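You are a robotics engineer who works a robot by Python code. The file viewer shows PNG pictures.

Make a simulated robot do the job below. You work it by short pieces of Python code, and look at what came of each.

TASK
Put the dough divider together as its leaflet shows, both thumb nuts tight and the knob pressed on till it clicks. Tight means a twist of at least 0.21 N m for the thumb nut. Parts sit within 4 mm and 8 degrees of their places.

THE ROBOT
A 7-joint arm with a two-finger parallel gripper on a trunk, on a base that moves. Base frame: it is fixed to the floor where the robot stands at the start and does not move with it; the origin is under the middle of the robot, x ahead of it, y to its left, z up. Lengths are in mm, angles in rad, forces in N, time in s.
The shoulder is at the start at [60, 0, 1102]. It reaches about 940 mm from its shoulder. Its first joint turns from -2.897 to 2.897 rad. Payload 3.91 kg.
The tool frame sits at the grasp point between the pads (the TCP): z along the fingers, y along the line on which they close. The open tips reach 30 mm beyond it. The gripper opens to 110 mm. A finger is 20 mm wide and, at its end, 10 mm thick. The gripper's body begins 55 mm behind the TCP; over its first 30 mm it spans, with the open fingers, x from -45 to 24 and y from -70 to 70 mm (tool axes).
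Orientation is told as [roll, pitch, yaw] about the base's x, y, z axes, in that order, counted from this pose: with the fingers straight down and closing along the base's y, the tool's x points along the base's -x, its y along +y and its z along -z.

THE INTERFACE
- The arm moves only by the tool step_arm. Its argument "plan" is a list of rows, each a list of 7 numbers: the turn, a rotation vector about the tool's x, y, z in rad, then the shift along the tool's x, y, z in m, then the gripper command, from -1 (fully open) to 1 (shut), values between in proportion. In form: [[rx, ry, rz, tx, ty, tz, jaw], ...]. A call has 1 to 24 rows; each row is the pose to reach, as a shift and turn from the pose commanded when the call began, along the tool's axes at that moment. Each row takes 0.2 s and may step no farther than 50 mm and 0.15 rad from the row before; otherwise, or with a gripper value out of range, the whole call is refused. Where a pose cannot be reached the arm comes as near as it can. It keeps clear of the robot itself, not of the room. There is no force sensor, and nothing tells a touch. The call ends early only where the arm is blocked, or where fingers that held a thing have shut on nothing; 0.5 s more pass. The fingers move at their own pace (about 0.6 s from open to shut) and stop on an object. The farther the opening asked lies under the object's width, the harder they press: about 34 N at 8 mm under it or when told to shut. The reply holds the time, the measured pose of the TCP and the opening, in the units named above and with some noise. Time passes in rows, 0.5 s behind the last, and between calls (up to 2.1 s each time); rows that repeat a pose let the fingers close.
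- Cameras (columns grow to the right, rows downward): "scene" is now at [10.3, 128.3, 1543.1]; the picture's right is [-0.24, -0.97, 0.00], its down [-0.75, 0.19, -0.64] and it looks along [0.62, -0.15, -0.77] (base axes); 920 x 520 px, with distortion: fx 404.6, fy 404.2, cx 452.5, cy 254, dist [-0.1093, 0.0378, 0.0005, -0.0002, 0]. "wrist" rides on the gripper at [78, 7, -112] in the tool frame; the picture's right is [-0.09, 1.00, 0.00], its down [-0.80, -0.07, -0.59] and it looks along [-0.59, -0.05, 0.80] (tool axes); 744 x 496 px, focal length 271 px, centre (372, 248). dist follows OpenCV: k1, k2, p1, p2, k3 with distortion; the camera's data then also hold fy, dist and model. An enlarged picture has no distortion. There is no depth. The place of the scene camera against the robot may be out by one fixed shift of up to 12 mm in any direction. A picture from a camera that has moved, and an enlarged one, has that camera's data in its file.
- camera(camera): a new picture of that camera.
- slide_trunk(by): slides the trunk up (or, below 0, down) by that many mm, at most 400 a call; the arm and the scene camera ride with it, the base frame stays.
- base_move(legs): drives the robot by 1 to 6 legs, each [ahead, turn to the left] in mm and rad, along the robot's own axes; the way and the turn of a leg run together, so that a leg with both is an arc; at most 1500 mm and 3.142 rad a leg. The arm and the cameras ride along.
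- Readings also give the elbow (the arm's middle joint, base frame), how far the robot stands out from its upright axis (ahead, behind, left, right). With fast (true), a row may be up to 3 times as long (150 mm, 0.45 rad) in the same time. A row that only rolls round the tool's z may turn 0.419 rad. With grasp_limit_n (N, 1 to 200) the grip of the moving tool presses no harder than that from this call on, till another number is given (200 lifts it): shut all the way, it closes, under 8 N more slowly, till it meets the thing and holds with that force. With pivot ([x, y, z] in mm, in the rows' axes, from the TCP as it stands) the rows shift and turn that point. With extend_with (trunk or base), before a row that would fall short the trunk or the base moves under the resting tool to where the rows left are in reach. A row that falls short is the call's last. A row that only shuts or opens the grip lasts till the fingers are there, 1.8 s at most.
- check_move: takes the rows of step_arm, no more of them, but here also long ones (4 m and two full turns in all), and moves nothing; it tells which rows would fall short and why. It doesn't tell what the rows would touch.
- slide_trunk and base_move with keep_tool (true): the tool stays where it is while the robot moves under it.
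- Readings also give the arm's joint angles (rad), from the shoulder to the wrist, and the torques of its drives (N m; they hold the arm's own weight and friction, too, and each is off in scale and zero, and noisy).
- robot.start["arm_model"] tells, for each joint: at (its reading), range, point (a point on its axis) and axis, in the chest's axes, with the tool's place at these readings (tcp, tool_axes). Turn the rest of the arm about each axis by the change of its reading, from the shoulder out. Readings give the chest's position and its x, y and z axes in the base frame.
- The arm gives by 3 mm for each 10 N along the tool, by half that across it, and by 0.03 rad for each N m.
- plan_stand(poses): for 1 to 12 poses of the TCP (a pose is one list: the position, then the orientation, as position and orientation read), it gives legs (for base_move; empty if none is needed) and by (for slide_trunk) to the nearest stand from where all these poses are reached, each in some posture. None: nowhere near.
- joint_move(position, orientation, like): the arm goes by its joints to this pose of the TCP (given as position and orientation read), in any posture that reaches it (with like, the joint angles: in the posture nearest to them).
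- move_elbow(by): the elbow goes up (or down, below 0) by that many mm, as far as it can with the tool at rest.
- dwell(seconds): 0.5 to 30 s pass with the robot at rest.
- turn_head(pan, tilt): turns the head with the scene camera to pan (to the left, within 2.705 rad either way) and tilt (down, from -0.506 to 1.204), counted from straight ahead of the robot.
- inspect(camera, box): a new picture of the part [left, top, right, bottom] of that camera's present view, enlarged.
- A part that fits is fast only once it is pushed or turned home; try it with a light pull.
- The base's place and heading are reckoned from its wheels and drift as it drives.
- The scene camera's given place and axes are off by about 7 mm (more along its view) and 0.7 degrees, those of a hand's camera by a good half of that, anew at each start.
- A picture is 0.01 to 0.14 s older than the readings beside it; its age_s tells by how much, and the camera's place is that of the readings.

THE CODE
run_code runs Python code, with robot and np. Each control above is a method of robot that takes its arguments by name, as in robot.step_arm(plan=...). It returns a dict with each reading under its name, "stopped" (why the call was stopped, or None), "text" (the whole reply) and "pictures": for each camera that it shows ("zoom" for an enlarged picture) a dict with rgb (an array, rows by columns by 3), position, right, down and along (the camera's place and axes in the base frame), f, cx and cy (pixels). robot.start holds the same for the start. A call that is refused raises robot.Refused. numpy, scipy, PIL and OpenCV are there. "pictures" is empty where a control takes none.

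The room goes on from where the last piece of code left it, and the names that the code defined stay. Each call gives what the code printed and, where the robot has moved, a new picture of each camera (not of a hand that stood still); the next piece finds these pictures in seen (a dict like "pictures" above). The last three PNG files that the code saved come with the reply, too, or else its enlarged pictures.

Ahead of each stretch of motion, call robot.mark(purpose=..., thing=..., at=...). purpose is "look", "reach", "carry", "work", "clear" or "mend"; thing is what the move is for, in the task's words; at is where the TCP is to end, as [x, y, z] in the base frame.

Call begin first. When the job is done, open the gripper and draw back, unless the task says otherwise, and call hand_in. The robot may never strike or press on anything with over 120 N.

Request:
begin()

```text
The code runs in /workdir/runs/start0.
time_s: 0.0
position: [437.1, -189.1, 1170.1]
orientation: [-0.001, -0.001, -0.001]
width: 110.0
joint angles: [-0.007, 0.138, -0.522, 1.843, 0.075, 1.178, -0.539]
joint torques: [0.33, -11.25, -0.84, -7.58, -0.01, 0.01, 0.02]
elbow: [145.2, -21.3, 1476.3]
trunk travel left (down, up): [-547.0, 63.0]
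robot x, y, heading: [0.4, 0.2, -0.001]
stands out: [490.0, 250.0, 258.0, 259.0]
chest position: [-0.1, 0.2, 1101.4]
chest axes: [[1.0, 0.0, 0.0], [0.0, 1.0, 0.0], [0.0, 0.0, 1.0]]
head pan, tilt: [-0.244, 0.88]
at 0 s; pictures: scene, wrist
```

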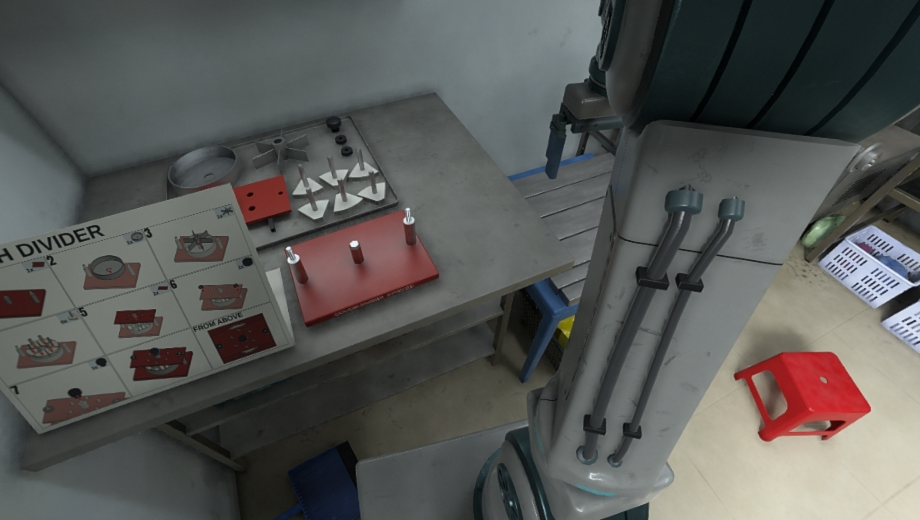

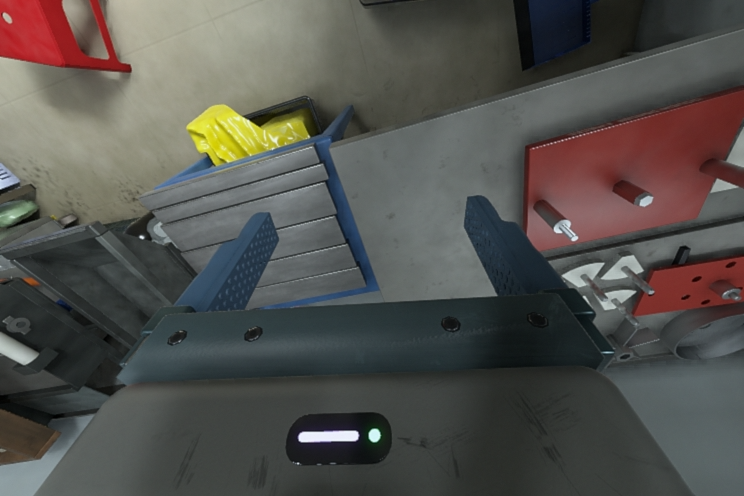

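```python
print(robot.start.keys())
print(robot.start['arm_model'])
for k,v in robot.start['pictures'].items():
    print(k,{a:b for a,b in v.items() if a!='rgb'})
r=robot.inspect(camera='scene',box=[0,170,310,440])
print(r['text'])
r2=robot.inspect(camera='scene',box=[150,100,420,260])
r3=robot.inspect(camera='scene',box=[270,190,460,335])
```

```text
dict_keys(['stopped', 'text', 'time_s', 'position', 'orientation', 'width', 'joint angles', 'joint torques', 'elbow', 'trunk travel left (down, up)', 'robot x, y, heading', 'stands out', 'chest position', 'chest axes', 'head pan, tilt', 'pictures', 'arm_model'])
{'at': [-0.0075, 0.13806, -0.52255, 1.84394, 0.07453, 1.17897, -0.53931], 'range': [[-2.86234, 2.86234], [-1.46608, 2.05949], [-2.56563, 2.56563], [0.03491, 2.56563], [-2.86234, 2.86234], [-2.00713, 2.00713], [-3.00197, 3.00197]], 'point': [[60.0, 0.0, -159.9], [60.0, 0.0, 0.1], [75.6, 0.1, 113.0], [144.8, -18.3, 371.9], [247.4, -76.4, 364.0], [436.2, -189.4, 273.1], [436.2, -189.4, 203.1]], 'axis': [[0.0, 0.0, -1.0], [-0.0075, 1.0, 0.0], [0.1376, 0.001, 0.9905], [0.4878, 0.8703, -0.0686], [0.793, -0.4746, -0.382], [0.5136, 0.858, 0.0001], [0.0, 0.0001, -1.0]], 'slides': [False, False, False, False, False, False, False], 'tcp': [436.2, -189.3, 68.1], 'tool_axes': [[-1.0, 0.0, 0.0], [0.0, 1.0, 0.0001], [0.0, 0.0001, -1.0]]}
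scene {'position': array([  10.3,  128.3, 1543.1]), 'right': array([-0.2427, -0.9701,  0.    ]), 'down': array([-0.7476,  0.187 , -0.6373]), 'along': array([ 0.6182, -0.1547, -0.7706]), 'f': 404.6, 'cx': 452.5, 'cy': 254.0, 'fy': 404.2, 'dist': array([-0.1093,  0.0378,  0.0005, -0.0002,  0.    ]), 'model': 'radial', 'age_s': 0.035}
wrist {'position': array([ 355.8, -182.7, 1281.8]), 'right': array([0.0873, 0.9962, 0.0018]), 'down': array([ 0.8003, -0.0711,  0.5955]), 'along': array([ 0.5933, -0.0506, -0.8034]), 'f': 271.2, 'cx': 372.0, 'cy': 248.0, 'age_s': 0.017}
1.77 times; it has an f, cx and cy of its own
at 0 s; pictures: 002_zoom.png, 003_zoom.png, 004_zoom.png
```

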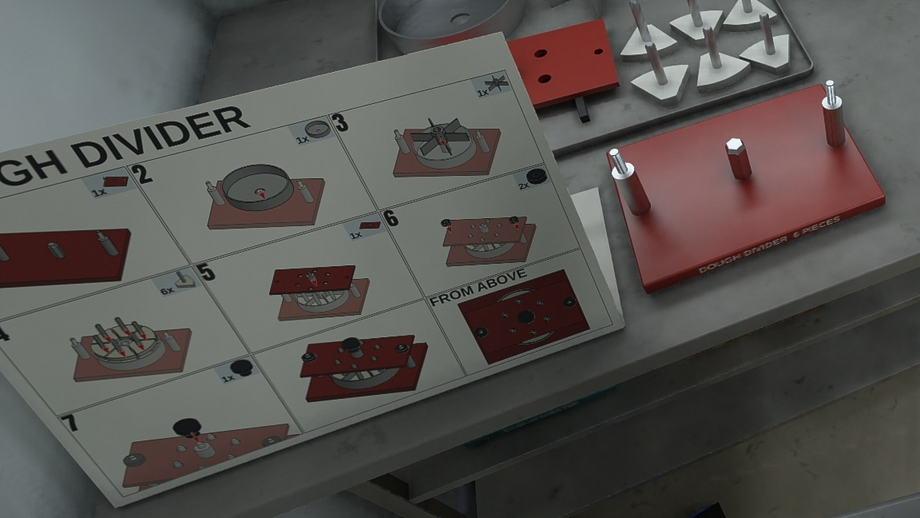

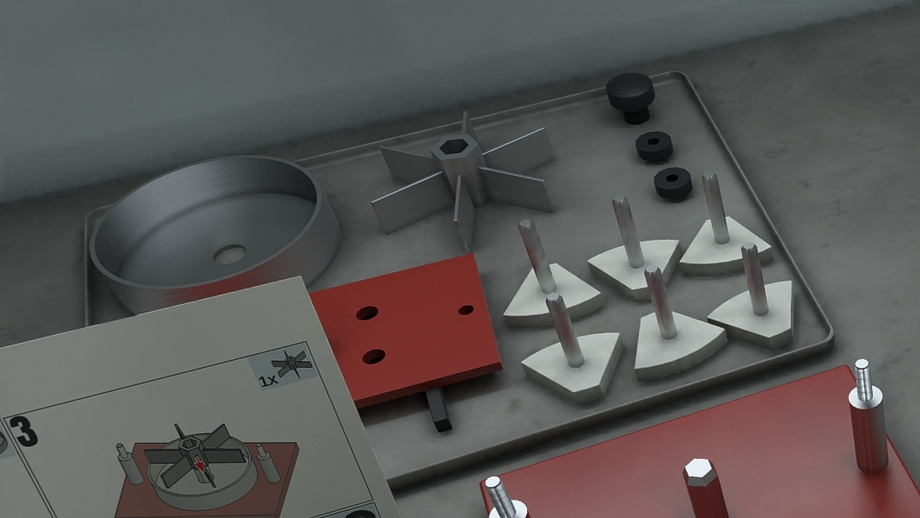

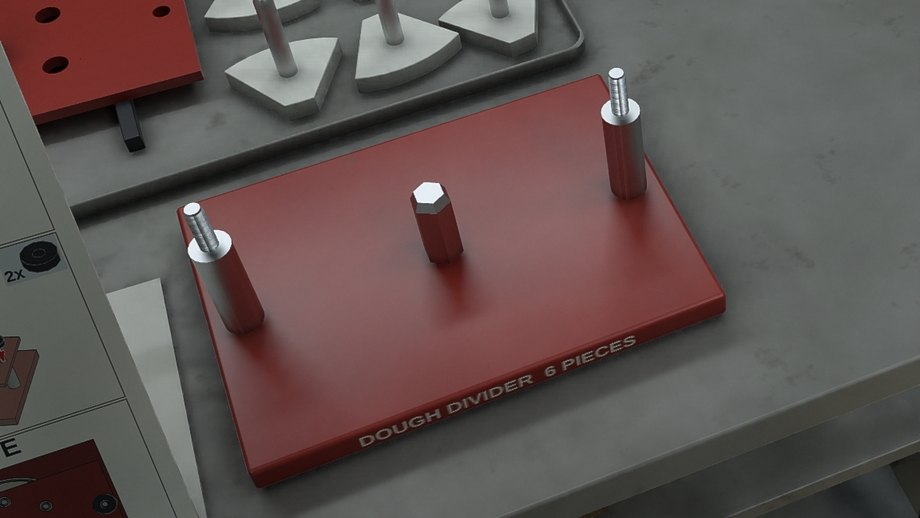

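```python
from PIL import Image
import cv2
def zoom(cam,box):
    r=robot.inspect(camera=cam,box=[float(b) for b in box])
    return r['pictures']['zoom']
def save(img,name):
    Image.fromarray(np.ascontiguousarray(img)).save(name)
def bright(a,g=1.5):
    return np.clip(a.astype(float)*g,0,255).astype(np.uint8)
ims=[zoom('scene',b)['rgb'] for b in ([60,225,160,300],[160,200,250,275],[0,300,100,380],[95,280,185,350],[180,255,265,320],[20,350,140,430],[115,335,205,395],[190,300,290,370])]
print([i.shape for i in ims])
save(bright(np.vstack([np.hstack(ims[0:2]),np.hstack(ims[2:4])])),'a.png')
save(bright(np.vstack([np.hstack(ims[4:6]),np.hstack(ims[6:8])])),'b.png')
```

```text
[(518, 920, 3), (518, 920, 3), (518, 920, 3), (518, 920, 3), (518, 920, 3), (518, 920, 3), (518, 920, 3), (518, 920, 3)]
at 0 s; pictures: a.png, b.png
```

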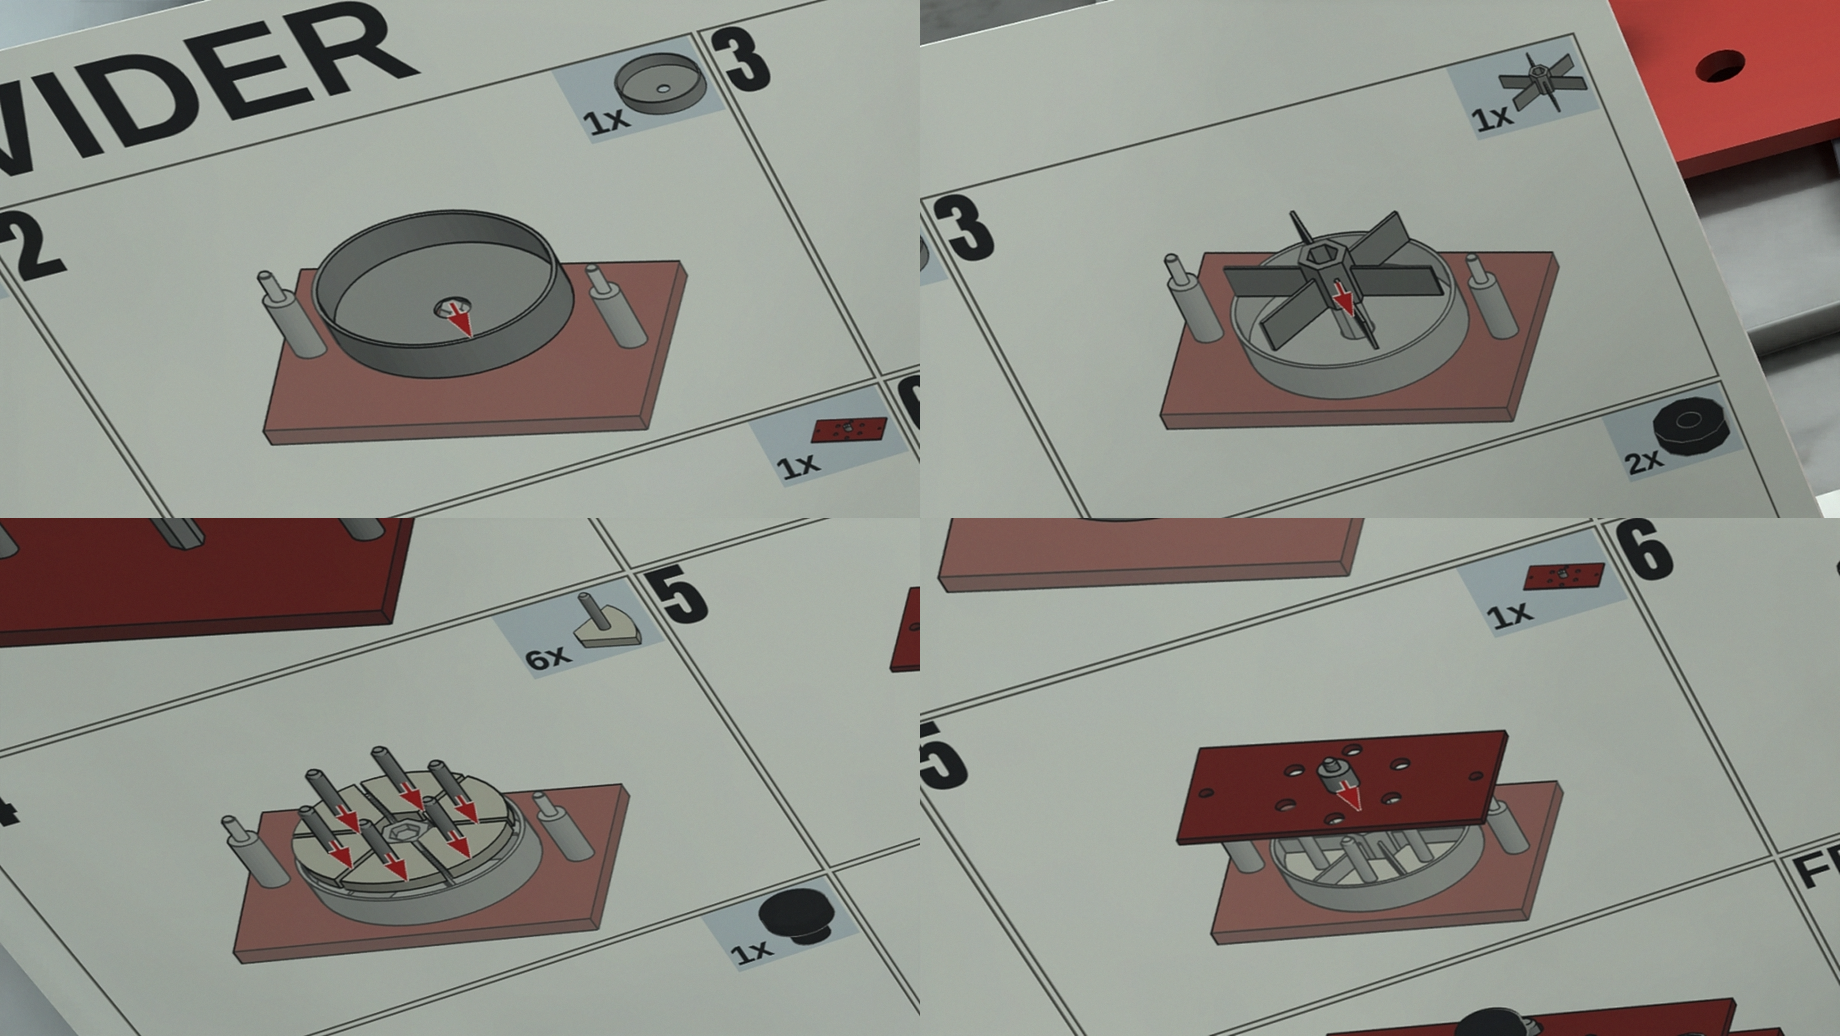

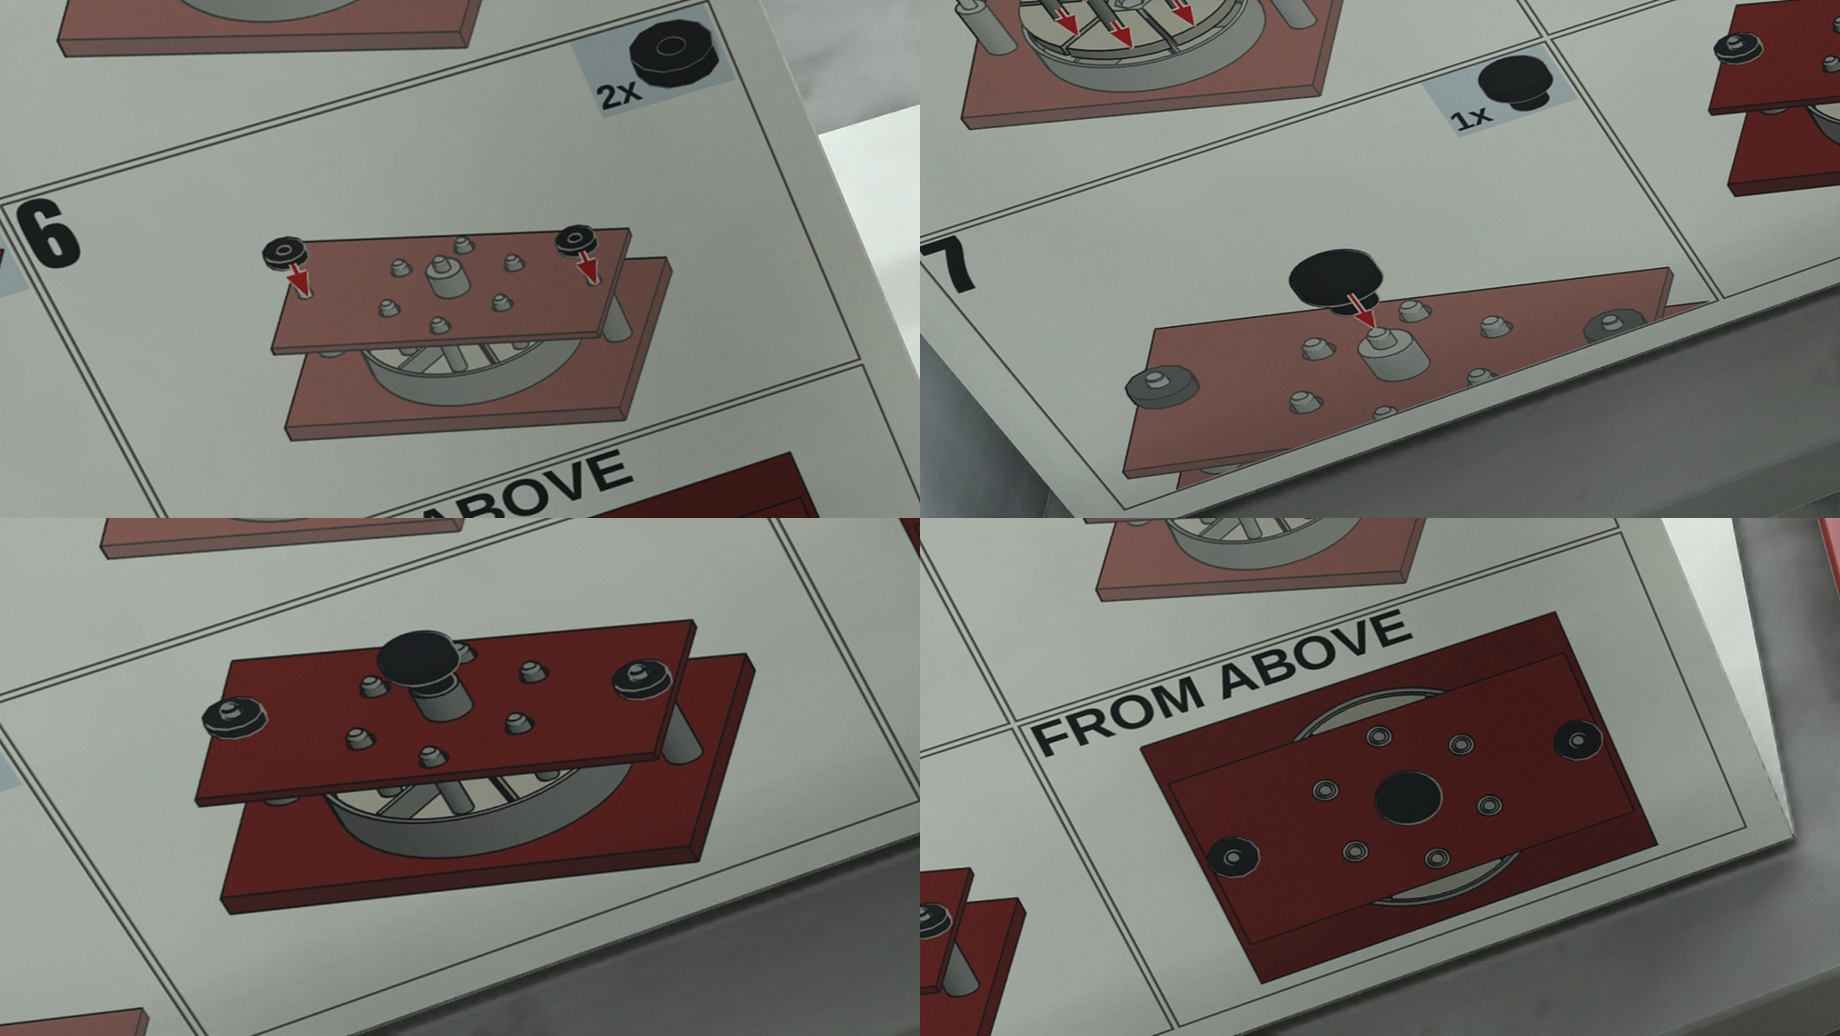

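```python
import pickle
def Rm(p): return np.array([p['right'],p['down'],p['along']],float)
def ortho(R):
    U,_,Vt=np.linalg.svd(R); return U@Vt
def ray(p,u,v):
    if 'dist' in p and p.get('dist') is not None:
        K=np.array([[p['f'],0,p['cx']],[0,p.get('fy',p['f']),p['cy']],[0,0,1]])
        x,y=cv2.undistortPointsIter(np.array([[[u,v]]],float),K,np.array(p['dist']),None,None,(3,100,1e-9))[0,0]
    else:
        x,y=(u-p['cx'])/p['f'],(v-p['cy'])/p.get('fy',p['f'])
    d=ortho(Rm(p)).T@np.array([x,y,1.]); return np.array(p['position'],float),d/np.linalg.norm(d)
def proj(p,P):
    P=np.atleast_2d(np.array(P,float)); c=(P-p['position'])@ortho(Rm(p)).T
    x,y=c[:,0]/c[:,2],c[:,1]/c[:,2]
    if 'dist' in p and p.get('dist') is not None:
        k1,k2,p1,p2,k3=p['dist']; r2=x*x+y*y; s=1+k1*r2+k2*r2**2+k3*r2**3
        x,y=x*s+2*p1*x*y+p2*(r2+2*x*x),y*s+p1*(r2+2*y*y)+2*p2*x*y
    return np.stack([p['f']*x+p['cx'],p.get('fy',p['f'])*y+p['cy']],1)
def onz(p,u,v,z):
    o,d=ray(p,u,v); return o+d*(z-o[2])/d[2]
def tri(rays):
    A=np.zeros((3,3));b=np.zeros(3)
    for o,d in rays:
        M=np.eye(3)-np.outer(d,d);A+=M;b+=M@o
    P=np.linalg.solve(A,b)
    return P,[float(np.linalg.norm(np.cross(P-o,d))) for o,d in rays]
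np.set_printoptions(precision=3,suppress=True,linewidth=150)
w0a=zoom('wrist',[510,80,744,270]); w0b=zoom('wrist',[540,220,744,380]); w0c=zoom('wrist',[520,160,670,260])
print({a:b for a,b in w0a.items() if a!='rgb'},w0a['rgb'].shape)
s0a=r3['pictures']['zoom']; s0b=r2['pictures']['zoom']; s0l=r['pictures']['zoom']
print({a:b for a,b in s0a.items() if a!='rgb'})
print(r3.keys())
```

```text
{'position': array([ 355.8, -182.7, 1281.8]), 'right': array([0.087, 0.996, 0.002]), 'down': array([ 0.8  , -0.071,  0.596]), 'along': array([ 0.593, -0.051, -0.803]), 'f': 708.0, 'cx': -227.1, 'cy': 438.6, 'age_s': 0.017} (496, 744, 3)
{'position': array([  10.3,  128.3, 1543.1]), 'right': array([-0.243, -0.97 ,  0.   ]), 'down': array([-0.748,  0.187, -0.637]), 'along': array([ 0.618, -0.155, -0.771]), 'f': 1407.6, 'cx': 772.5, 'cy': 228.4, 'age_s': 0.035}
dict_keys(['stopped', 'text', '3.48 times; it has an f, cx and cy of its own', 'pictures'])
at 0 s; pictures: 013_zoom.png, 014_zoom.png, 015_zoom.png
```

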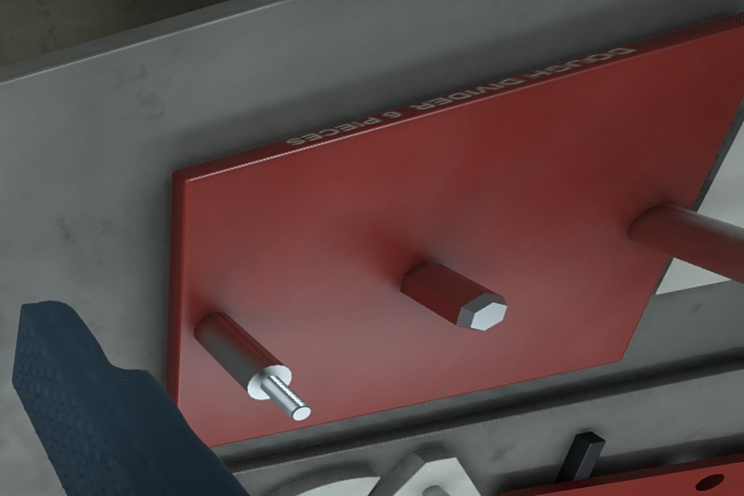

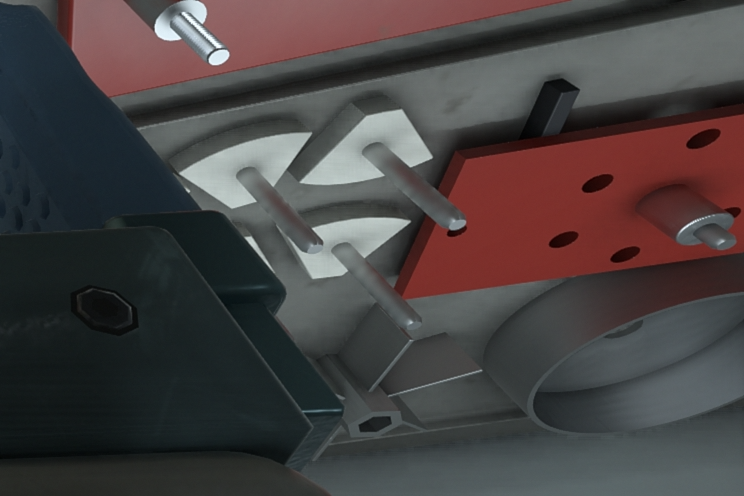

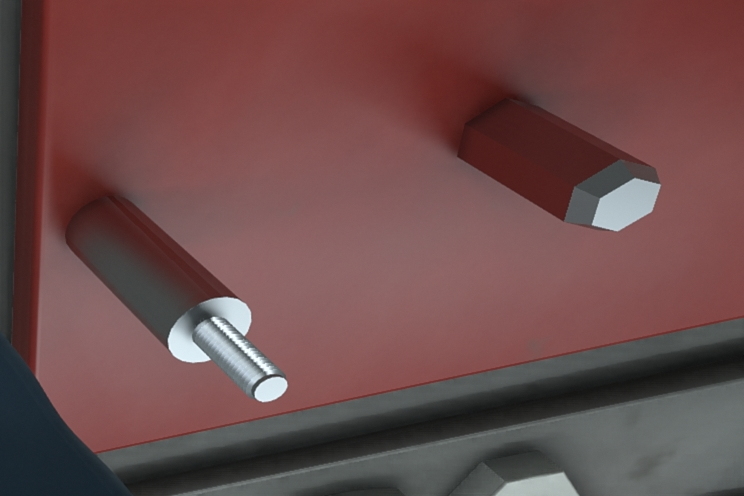

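```python
pts={'studR':((617,73),(w0a,301,413)),'hex':((428,192),(w0a,488,317)),'shoulderR':((621,111),(w0a,269,382)),
'cornerFR':((725,293),(w0a,185,181)),'cornerBL':((179,209),(w0a,621,359)),'footR':((629,186),(w0a,216,331)),'footH':((446,252),(w0a,424,281)),'footL':((243,318),(w0a,657,224))}
for k,(a,b) in pts.items():
    print(k,tri([ray(s0a,*a),ray(*b)]))
pts={'pA':((553,297),(w0b,457,224)),'pB':((653,270),(w0b,314,247)),'pD':((525,223),(w0b,414,324)),'star':((454,147),(w0b,376,424)),'hole1':((373,356),(w0b,597,183)),'hole2':((367,313),(w0b,563,239)),'pc':((474,253),(w0b,405,299))}
for k,(a,b) in pts.items():
    print(k,tri([ray(s0b,*a),ray(*b)]))
S0=robot.start['pictures']['scene'];W0=robot.start['pictures']['wrist']
print('table corner',tri([ray(S0,574,262),ray(W0,331,148)]))
```

```text
studR (array([589.189,  73.21 , 981.563]), [3.2168990647580027, 3.216899064758038])
hex (array([567.047, 190.06 , 936.348]), [3.016182623081409, 3.0161826230813538])
shoulderR (array([588.859,  73.451, 951.514]), [3.040098210524251, 3.0400982105241714])
cornerFR (array([494.763,  34.431, 885.728]), [1.9278083854881949, 1.9278083854884107])
cornerBL (array([635.717, 343.912, 886.964]), [2.958830208281617, 2.9588302082816664])
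footR (array([588.248,  74.626, 889.192]), [0.9192900073500885, 0.9192900073501753])
footH (array([565.437, 189.83 , 887.278]), [0.4170939306686513, 0.4170939306684988])
footL (array([542.276, 306.79 , 888.047]), [2.045547604875448, 2.0455476048754893])
pA (array([745.201, 276.407, 949.007]), [3.24208289885101, 3.242082898850904])
pB (array([758.127, 203.988, 948.776]), [3.382604047559315, 3.3826040475592563])
pD (array([836.247, 295.606, 949.795]), [3.766469374073491, 3.766469374073203])
star (array([994.683, 361.715, 924.24 ]), [3.189010890755396, 3.189010890755605])
hole1 (array([780.805, 424.859, 891.491]), [3.2939645941595175, 3.2939645941595814])
hole2 (array([832.124, 432.754, 892.2  ]), [3.1911869809391047, 3.19118698093894])
pc (array([882.206, 351.524, 896.117]), [3.2876246914081593, 3.287624691408092])
table corner (array([ 470.198, -255.395,  865.448]), [2.183188083883683, 2.1831880838835303])
at 0 s; pictures: none, as the robot has not moved
```

```python
for n,(u,v,z) in dict(tFR=(574,262,867),tFL=(22,462,867),tBR=(436,93,867),tBL=(88,177,867),lBR=(295,345,867),lBL=(38,434,867),
   legR=(496,365,0),legL=(240,472,0),shelf=(500,315,500),plateTL=(357,461,940),plateR=(525,423,940),dust=(348,442,0),dust2=(290,470,0),dust3=(350,460,0)).items():
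    print(n,onz(S0,u,v,z))
for n,(u,v,z) in dict(knob=(630,85,905),nut1=(654,141,882),nut2=(673,178,882),panhole=(230,254,875),trayBR=(680,73,878),trayFR=(832,340,878),trayBL=(88,213,878)).items():
    print(n,onz(s0b,u,v,z))
# leaflet top-right corner: lies in the vertical plane through lBR normal to bottom edge
a=onz(s0l,624,325,869);b=onz(s0l,115,507,869);e=(b-a)/np.linalg.norm(b-a);print(a,b,e,np.linalg.norm(b-a))
o,d=ray(s0l,502,32);t=((a-o)@e)/(d@e);print('top right',o+t*d)
print(robot.plan_stand(poses=[[995,362,920,0,0,0],[950,500,910,0,0,0],[566,190,930,0,0,0],[1020,190,900,0,0,0]])['text'])
z=zoom('scene',[160,280,560,520])
save(bright(z['rgb'],1.8),'a.png')
```

```text
tFR [ 467.498 -255.959  867.   ]
tFL [299.812 769.326 867.   ]
tBR [1239.781 -122.877  867.   ]
tBL [1074.743  917.942  867.   ]
lBR [410.515 330.281 867.   ]
lBL [341.037 763.762 867.   ]
legR [ 637.055 -210.785    0.   ]
legL [455.801 795.08    0.   ]
shelf [ 583.33  -161.234  500.   ]
plateTL [163.823 226.701 940.   ]
plateR [157.433 -17.719 940.   ]
dust [476.283 404.823   0.   ]
dust2 [424.77  617.375   0.   ]
dust3 [412.071 404.199   0.   ]
knob [1094.199  212.745  905.   ]
nut1 [1033.257  199.6    882.   ]
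nut2 [971.792 187.035 882.   ]
panhole [965.221 560.429 875.   ]
trayBR [1149.78   167.137  878.   ]
trayFR [733.089  82.334 878.   ]
trayBL [1050.376  686.805  878.   ]
[411.138 330.304 869.   ] [339.93 761.08 869.  ] [-0.163  0.987  0.   ] 436.62137135690693
top right [ 571.386  356.794 1131.083]
legs: None
by: None
at 0 s; pictures: scene, wrist, a.png
```

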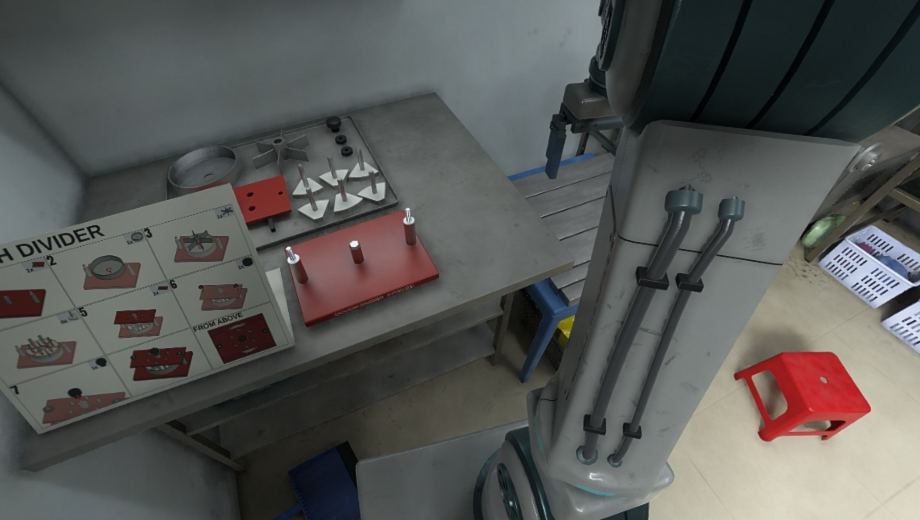

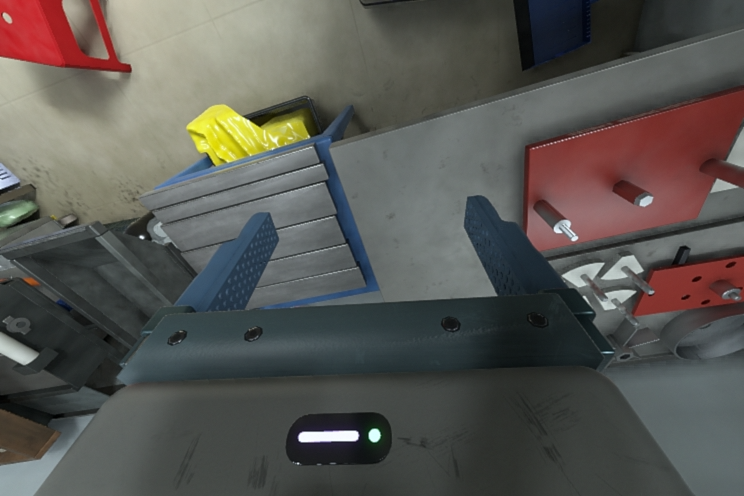

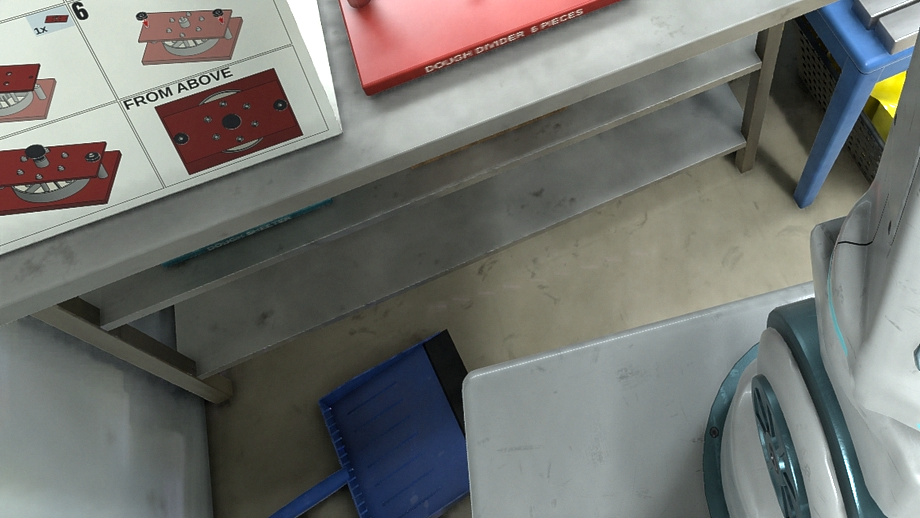

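```python
for ps in ([[995,362,920,0,0,0]],[[930,490,910,0,0,0]],[[1094,213,905,0,0,0]],[[1033,200,890,0,0,0]],[[800,470,920,0,0,0]],[[836,296,930,0,0,0]],[[566,190,930,0,0,0]],
           [[1094,213,905,0,-0.5,0]],[[1094,213,905,0,-0.8,0]],[[1094,213,905,0,-0.5,0],[566,190,1000,0,-0.5,0]]):
    print(ps,robot.plan_stand(poses=ps)['text'].replace('\n',' '))
zz=z
for Z in (700,750,800,850,900,940):
    ring=[onz(zz,u,v,Z) for u,v in ((757,345),(727,374),(710,410),(704,450),(707,500))]
    print(Z,[round(float(np.hypot(p[0]-60,p[1])),1) for p in ring],onz(zz,466,372,Z),onz(zz,810,283,Z),onz(zz,472,515,Z))
```

```text
[[995, 362, 920, 0, 0, 0]] legs: None by: None
[[930, 490, 910, 0, 0, 0]] legs: None by: None
[[1094, 213, 905, 0, 0, 0]] legs: None by: None
[[1033, 200, 890, 0, 0, 0]] legs: None by: None
[[800, 470, 920, 0, 0, 0]] legs: [[0.0, 0.321], [237.2, 0.0], [0.0, -0.321]] by: -200.0
[[836, 296, 930, 0, 0, 0]] legs: [[300.0, 0.0], [0.0, 0.262]] by: -200.0
[[566, 190, 930, 0, 0, 0]] legs: [] by: 0.0
[[1094, 213, 905, 0, -0.5, 0]] legs: [[300.0, 0.0], [0.0, 0.262]] by: -200.0
[[1094, 213, 905, 0, -0.8, 0]] legs: [[300.0, 0.0], [0.0, 0.262]] by: -200.0
[[1094, 213, 905, 0, -0.5, 0], [566, 190, 1000, 0, -0.5, 0]] legs: [[300.0, 0.0], [0.0, 0.262]] by: -200.0
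700 [120.9, 106.3, 92.6, 80.4, 72.4] [225.012 265.171 700.   ] [222.47  -80.753 700.   ] [111.743 270.446 700.   ]
750 [110.4, 99.3, 89.0, 80.1, 75.2] [212.278 257.054 750.   ] [209.887 -68.355 750.   ] [105.727 262.016 750.   ]
800 [100.4, 93.0, 86.3, 80.5, 78.2] [199.545 248.937 800.   ] [197.305 -55.957 800.   ] [ 99.711 253.586 800.   ]
850 [91.3, 87.7, 84.3, 81.4, 81.4] [186.811 240.819 850.   ] [184.722 -43.559 850.   ] [ 93.695 245.156 850.   ]
900 [83.2, 83.4, 83.3, 83.0, 84.8] [174.078 232.702 900.   ] [172.139 -31.161 900.   ] [ 87.679 236.726 900.   ]
940 [77.7, 80.9, 83.2, 84.6, 87.6] [163.891 226.209 940.   ] [162.073 -21.243 940.   ] [ 82.866 229.982 940.   ]
at 0 s; pictures: scene, wrist
```

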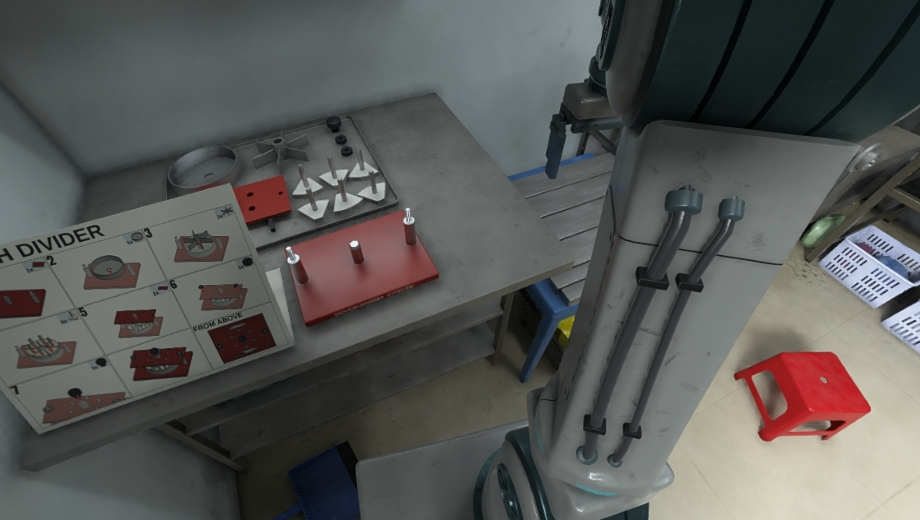

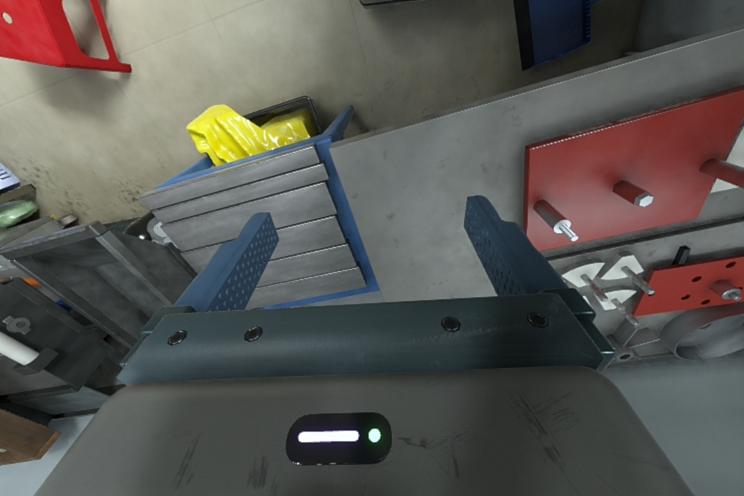

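```python
def zat(cam,pic,P,k=6):
    u,v=proj(pic,P)[0]; H,W=pic['rgb'].shape[:2]
    w,h=W/k/2,H/k/2
    u=min(max(u,w),W-w);v=min(max(v,h),H-h)
    return zoom(cam,[u-w,v-h,u+w,v+h])
Z0={n:zat('scene',S0,P) for n,P in dict(baseR=[580,110,930],baseL=[550,270,930],baseF=[480,180,886],pl=[810,210,900],star=[1010,290,900],pan=[940,520,890]).items()}
print('dustpan',onz(W0,522,68,0),onz(W0,513,0,0),onz(zz,322,405,50),onz(zz,346,477,50),onz(zz,446,331,0))
# table edge from both cameras
for pic,pp in ((W0,[(331,148),(500,97),(740,27)]),(S0,[(574,262),(300,364),(22,462)])):
    E=np.array([onz(pic,u,v,867) for u,v in pp]);print(E)
save(np.vstack([np.hstack([Z0['pl']['rgb'],Z0['star']['rgb']]),np.hstack([Z0['pan']['rgb'],Z0['baseR']['rgb']])]),'a.png')
we=zoom('wrist',[320,0,744,200]);save(bright(we['rgb']),'b.png')
```

```text
dustpan [474.003 403.423   0.   ] [267.202 323.949   0.   ] [398.628 604.622  50.   ] [286.722 566.392  50.   ] [478.745 407.408   0.   ]
[[ 471.35  -253.618  867.   ]
 [ 424.902  -14.74   867.   ]
 [ 375.025  255.611  867.   ]]
[[ 467.498 -255.959  867.   ]
 [ 369.6    321.799  867.   ]
 [ 299.812  769.326  867.   ]]
at 0 s; pictures: a.png, b.png
```

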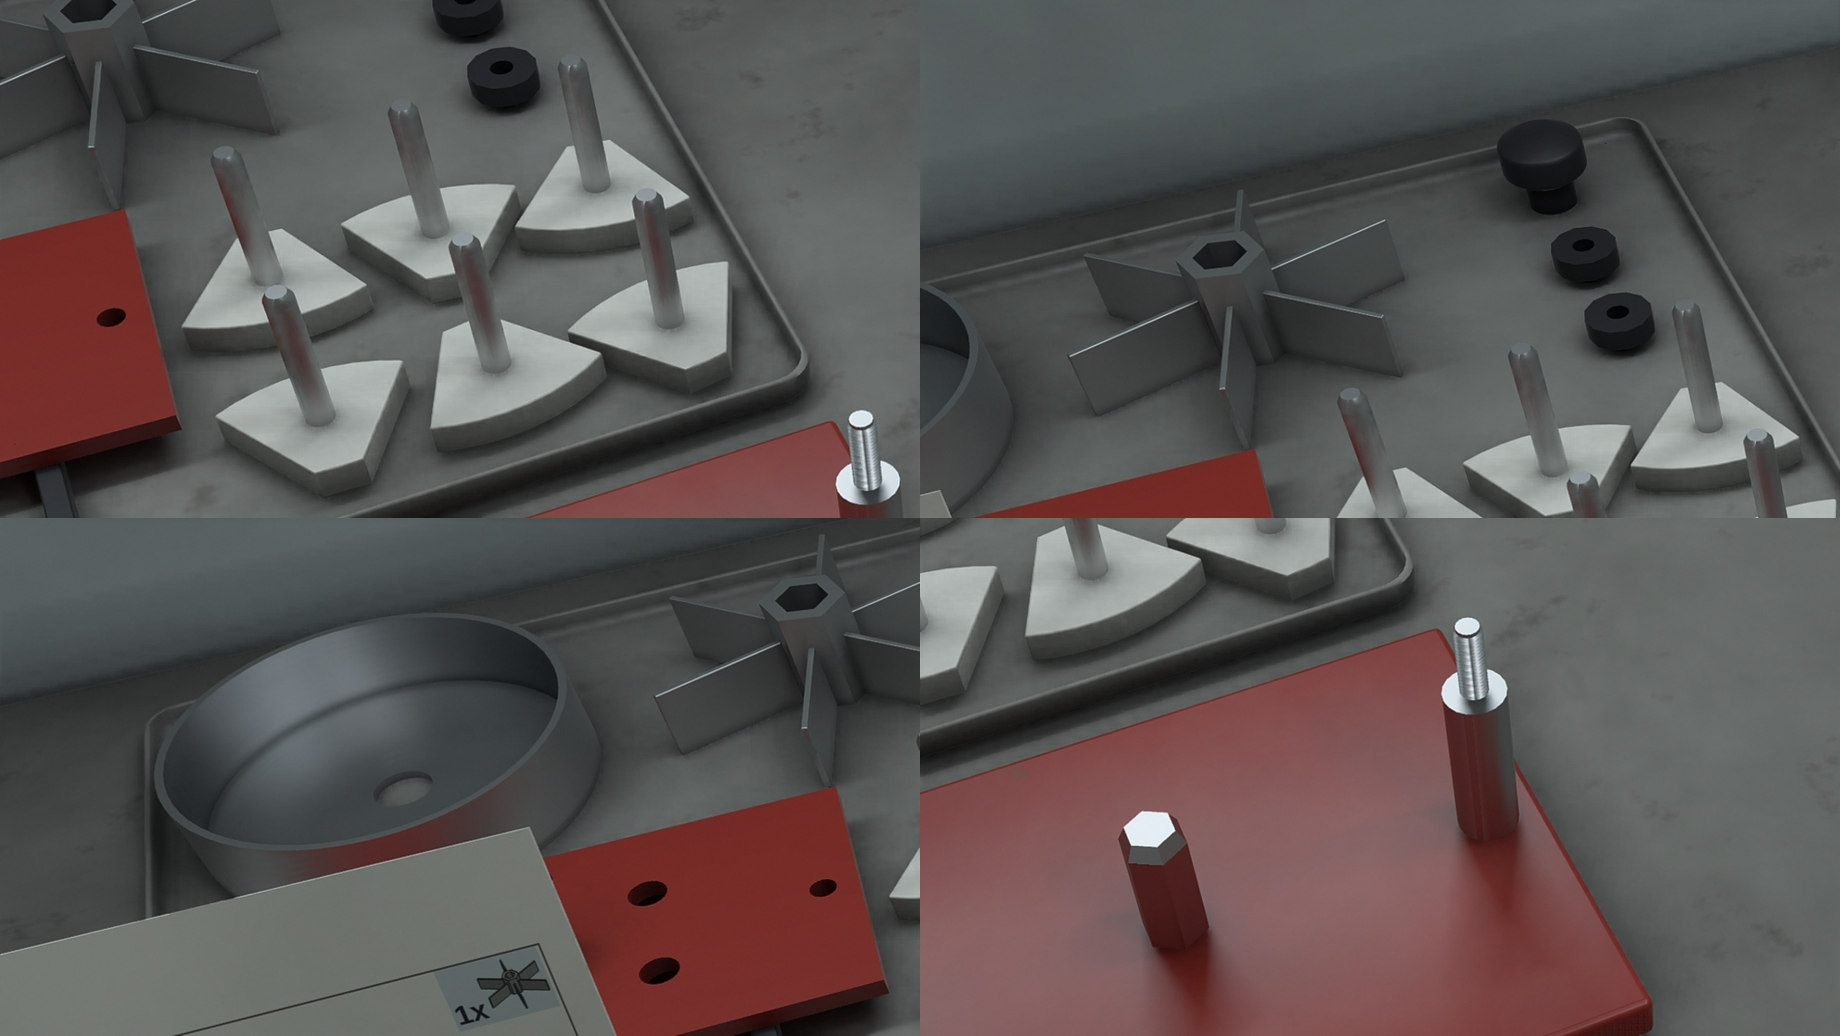

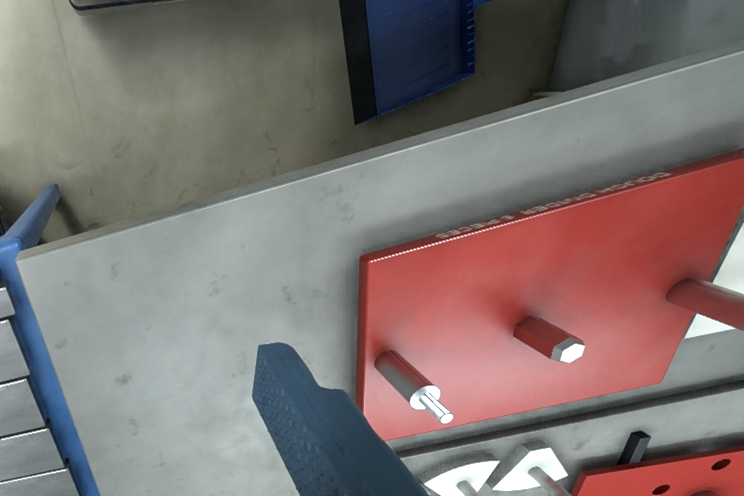

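```python
robot.mark(purpose='reach',thing='pan',at=[675,-90,1170])
rr=robot.base_move(legs=[[212,0.178]])
print(rr['text'])
```

```text
time_s: 1.9
position: [675.5, -89.4, 1170.9]
orientation: [0.001, 0.001, 0.18]
width: 110.0
joint angles: [-0.007, 0.138, -0.522, 1.843, 0.075, 1.18, -0.539]
joint torques: [0.48, -11.4, -0.41, -7.78, 0.02, 0.04, -0.01]
elbow: [355.9, 29.8, 1476.5]
trunk travel left (down, up): [-547.0, 63.0]
robot x, y, heading: [212.6, 19.3, 0.18]
stands out: [491.0, 250.0, 258.0, 259.0]
chest position: [211.5, 20.3, 1101.7]
chest axes: [[0.9843, 0.1765, -0.0005], [-0.1765, 0.9843, 0.0], [0.0005, 0.0001, 1.0]]
head pan, tilt: [-0.244, 0.88]
at 2 s; pictures: scene, wrist
```

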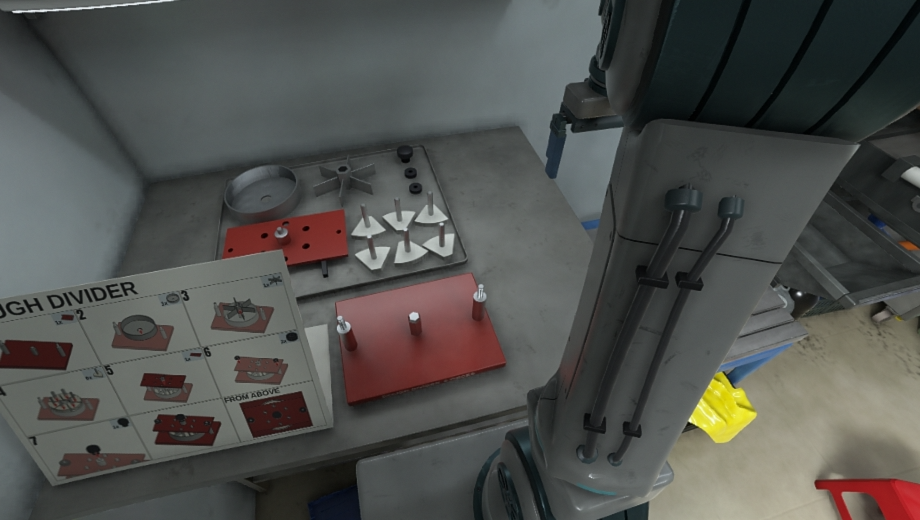

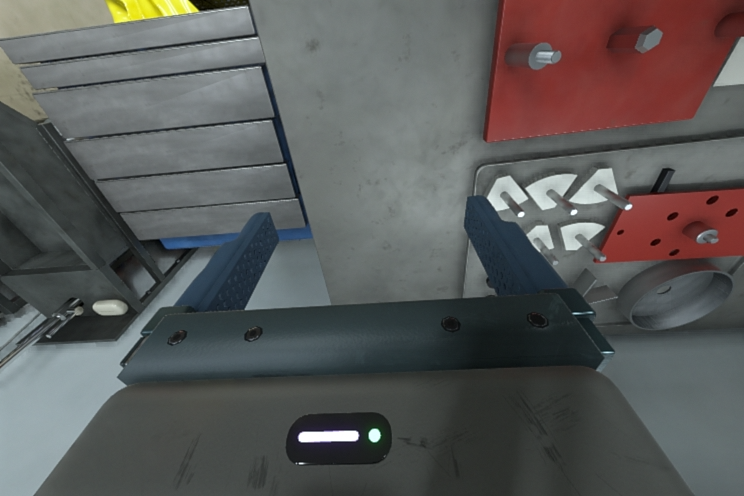

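```python
S1=seen['scene'];W1=seen['wrist']
def meta(p): return {a:b for a,b in p.items() if a!='rgb'}
np.set_printoptions(precision=4,suppress=True,linewidth=150)
print(meta(S1));print(meta(W1))
for i in range(2):
    q=robot.camera(camera='wrist');print(q['text'],meta(q['pictures']['wrist']))
Z1={n:zat('scene',S1,P) for n,P in dict(baseR=[580,110,930],baseL=[550,270,930],baseF=[480,180,886],pl=[800,205,900],star=[1010,290,900],pan=[950,540,890],head=[790,470,900]).items()}
V1={n:zat('wrist',W1,P,k) for n,(P,k) in dict(studR=([589,73,950],6),hex=([566,190,920],6),pl=([800,205,910],5),pan=([950,540,890],5),head=([790,450,900],5)).items()}
save(Z1['baseR']['rgb'],'a.png');save(Z1['baseL']['rgb'],'b.png');save(Z1['pl']['rgb'],'c.png')
```

```text
{'position': array([ 200.1,  148.4, 1543.1]), 'right': array([-0.0676, -0.9977,  0.0001]), 'down': array([-0.7691,  0.052 , -0.637 ]), 'along': array([ 0.6355, -0.0432, -0.7709]), 'f': 404.6, 'cx': 452.5, 'cy': 254.0, 'fy': 404.2, 'dist': array([-0.1093,  0.0378,  0.0005, -0.0002,  0.    ]), 'model': 'radial', 'age_s': 0.042}
{'position': array([ 597.8,  -96.4, 1282.5]), 'right': array([-0.0894,  0.996 ,  0.0004]), 'down': array([0.8012, 0.0718, 0.5941]), 'along': array([ 0.5917,  0.0534, -0.8044]), 'f': 271.2, 'cx': 372.0, 'cy': 248.0, 'age_s': 0.024}
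taken {'position': array([ 597.8,  -96.4, 1282.5]), 'right': array([-0.0894,  0.996 ,  0.0004]), 'down': array([0.8012, 0.0718, 0.5941]), 'along': array([ 0.5917,  0.0534, -0.8044]), 'f': 271.2, 'cx': 372.0, 'cy': 248.0, 'age_s': 0.024}
taken {'position': array([ 597.8,  -96.4, 1282.5]), 'right': array([-0.0894,  0.996 ,  0.0004]), 'down': array([0.8012, 0.0718, 0.5941]), 'along': array([ 0.5917,  0.0534, -0.8044]), 'f': 271.2, 'cx': 372.0, 'cy': 248.0, 'age_s': 0.024}
at 2 s; pictures: a.png, b.png, c.png
```

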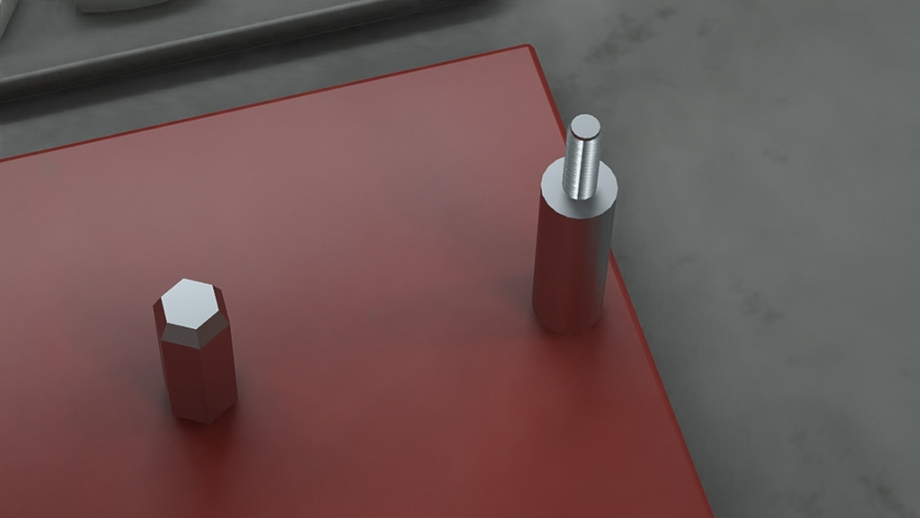

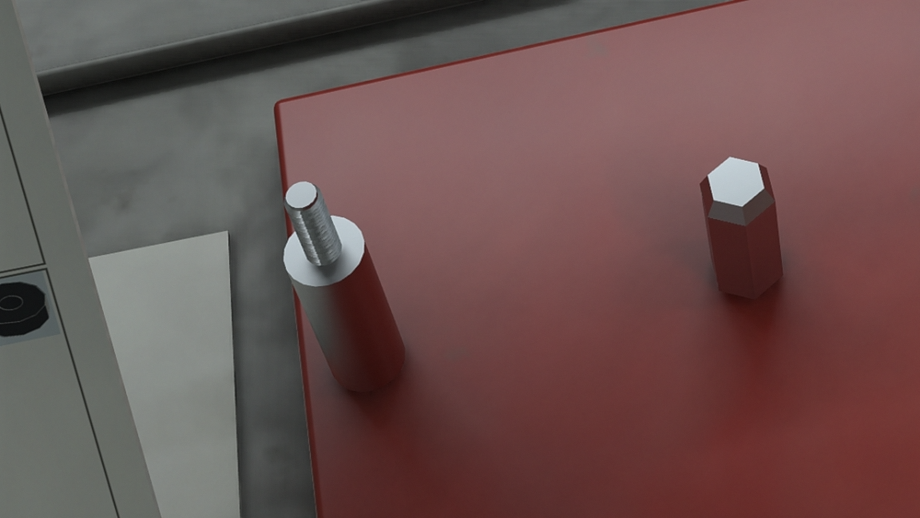

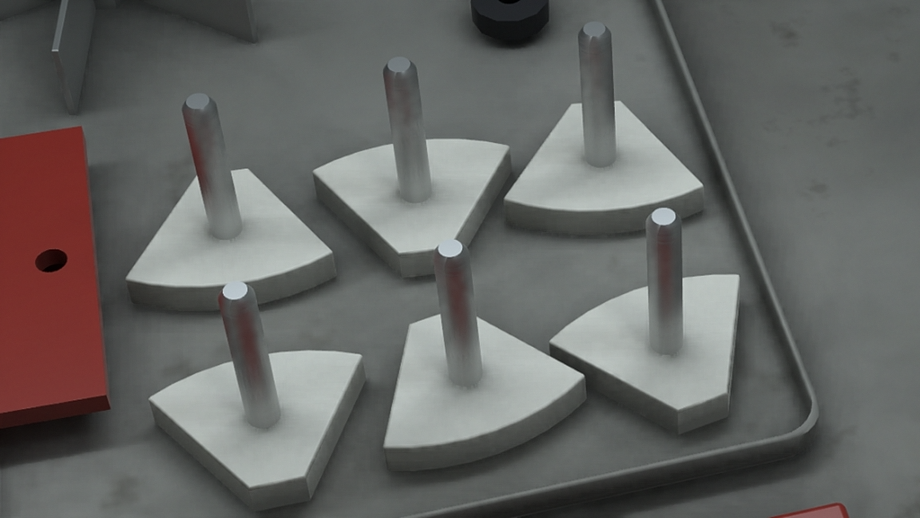

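```python
save(bright(Z1['star']['rgb'],1.8),'a.png');save(bright(Z1['pan']['rgb'],1.8),'b.png');save(bright(Z1['head']['rgb'],1.4),'c.png')
```

```text
at 2 s; pictures: a.png, b.png, c.png
```

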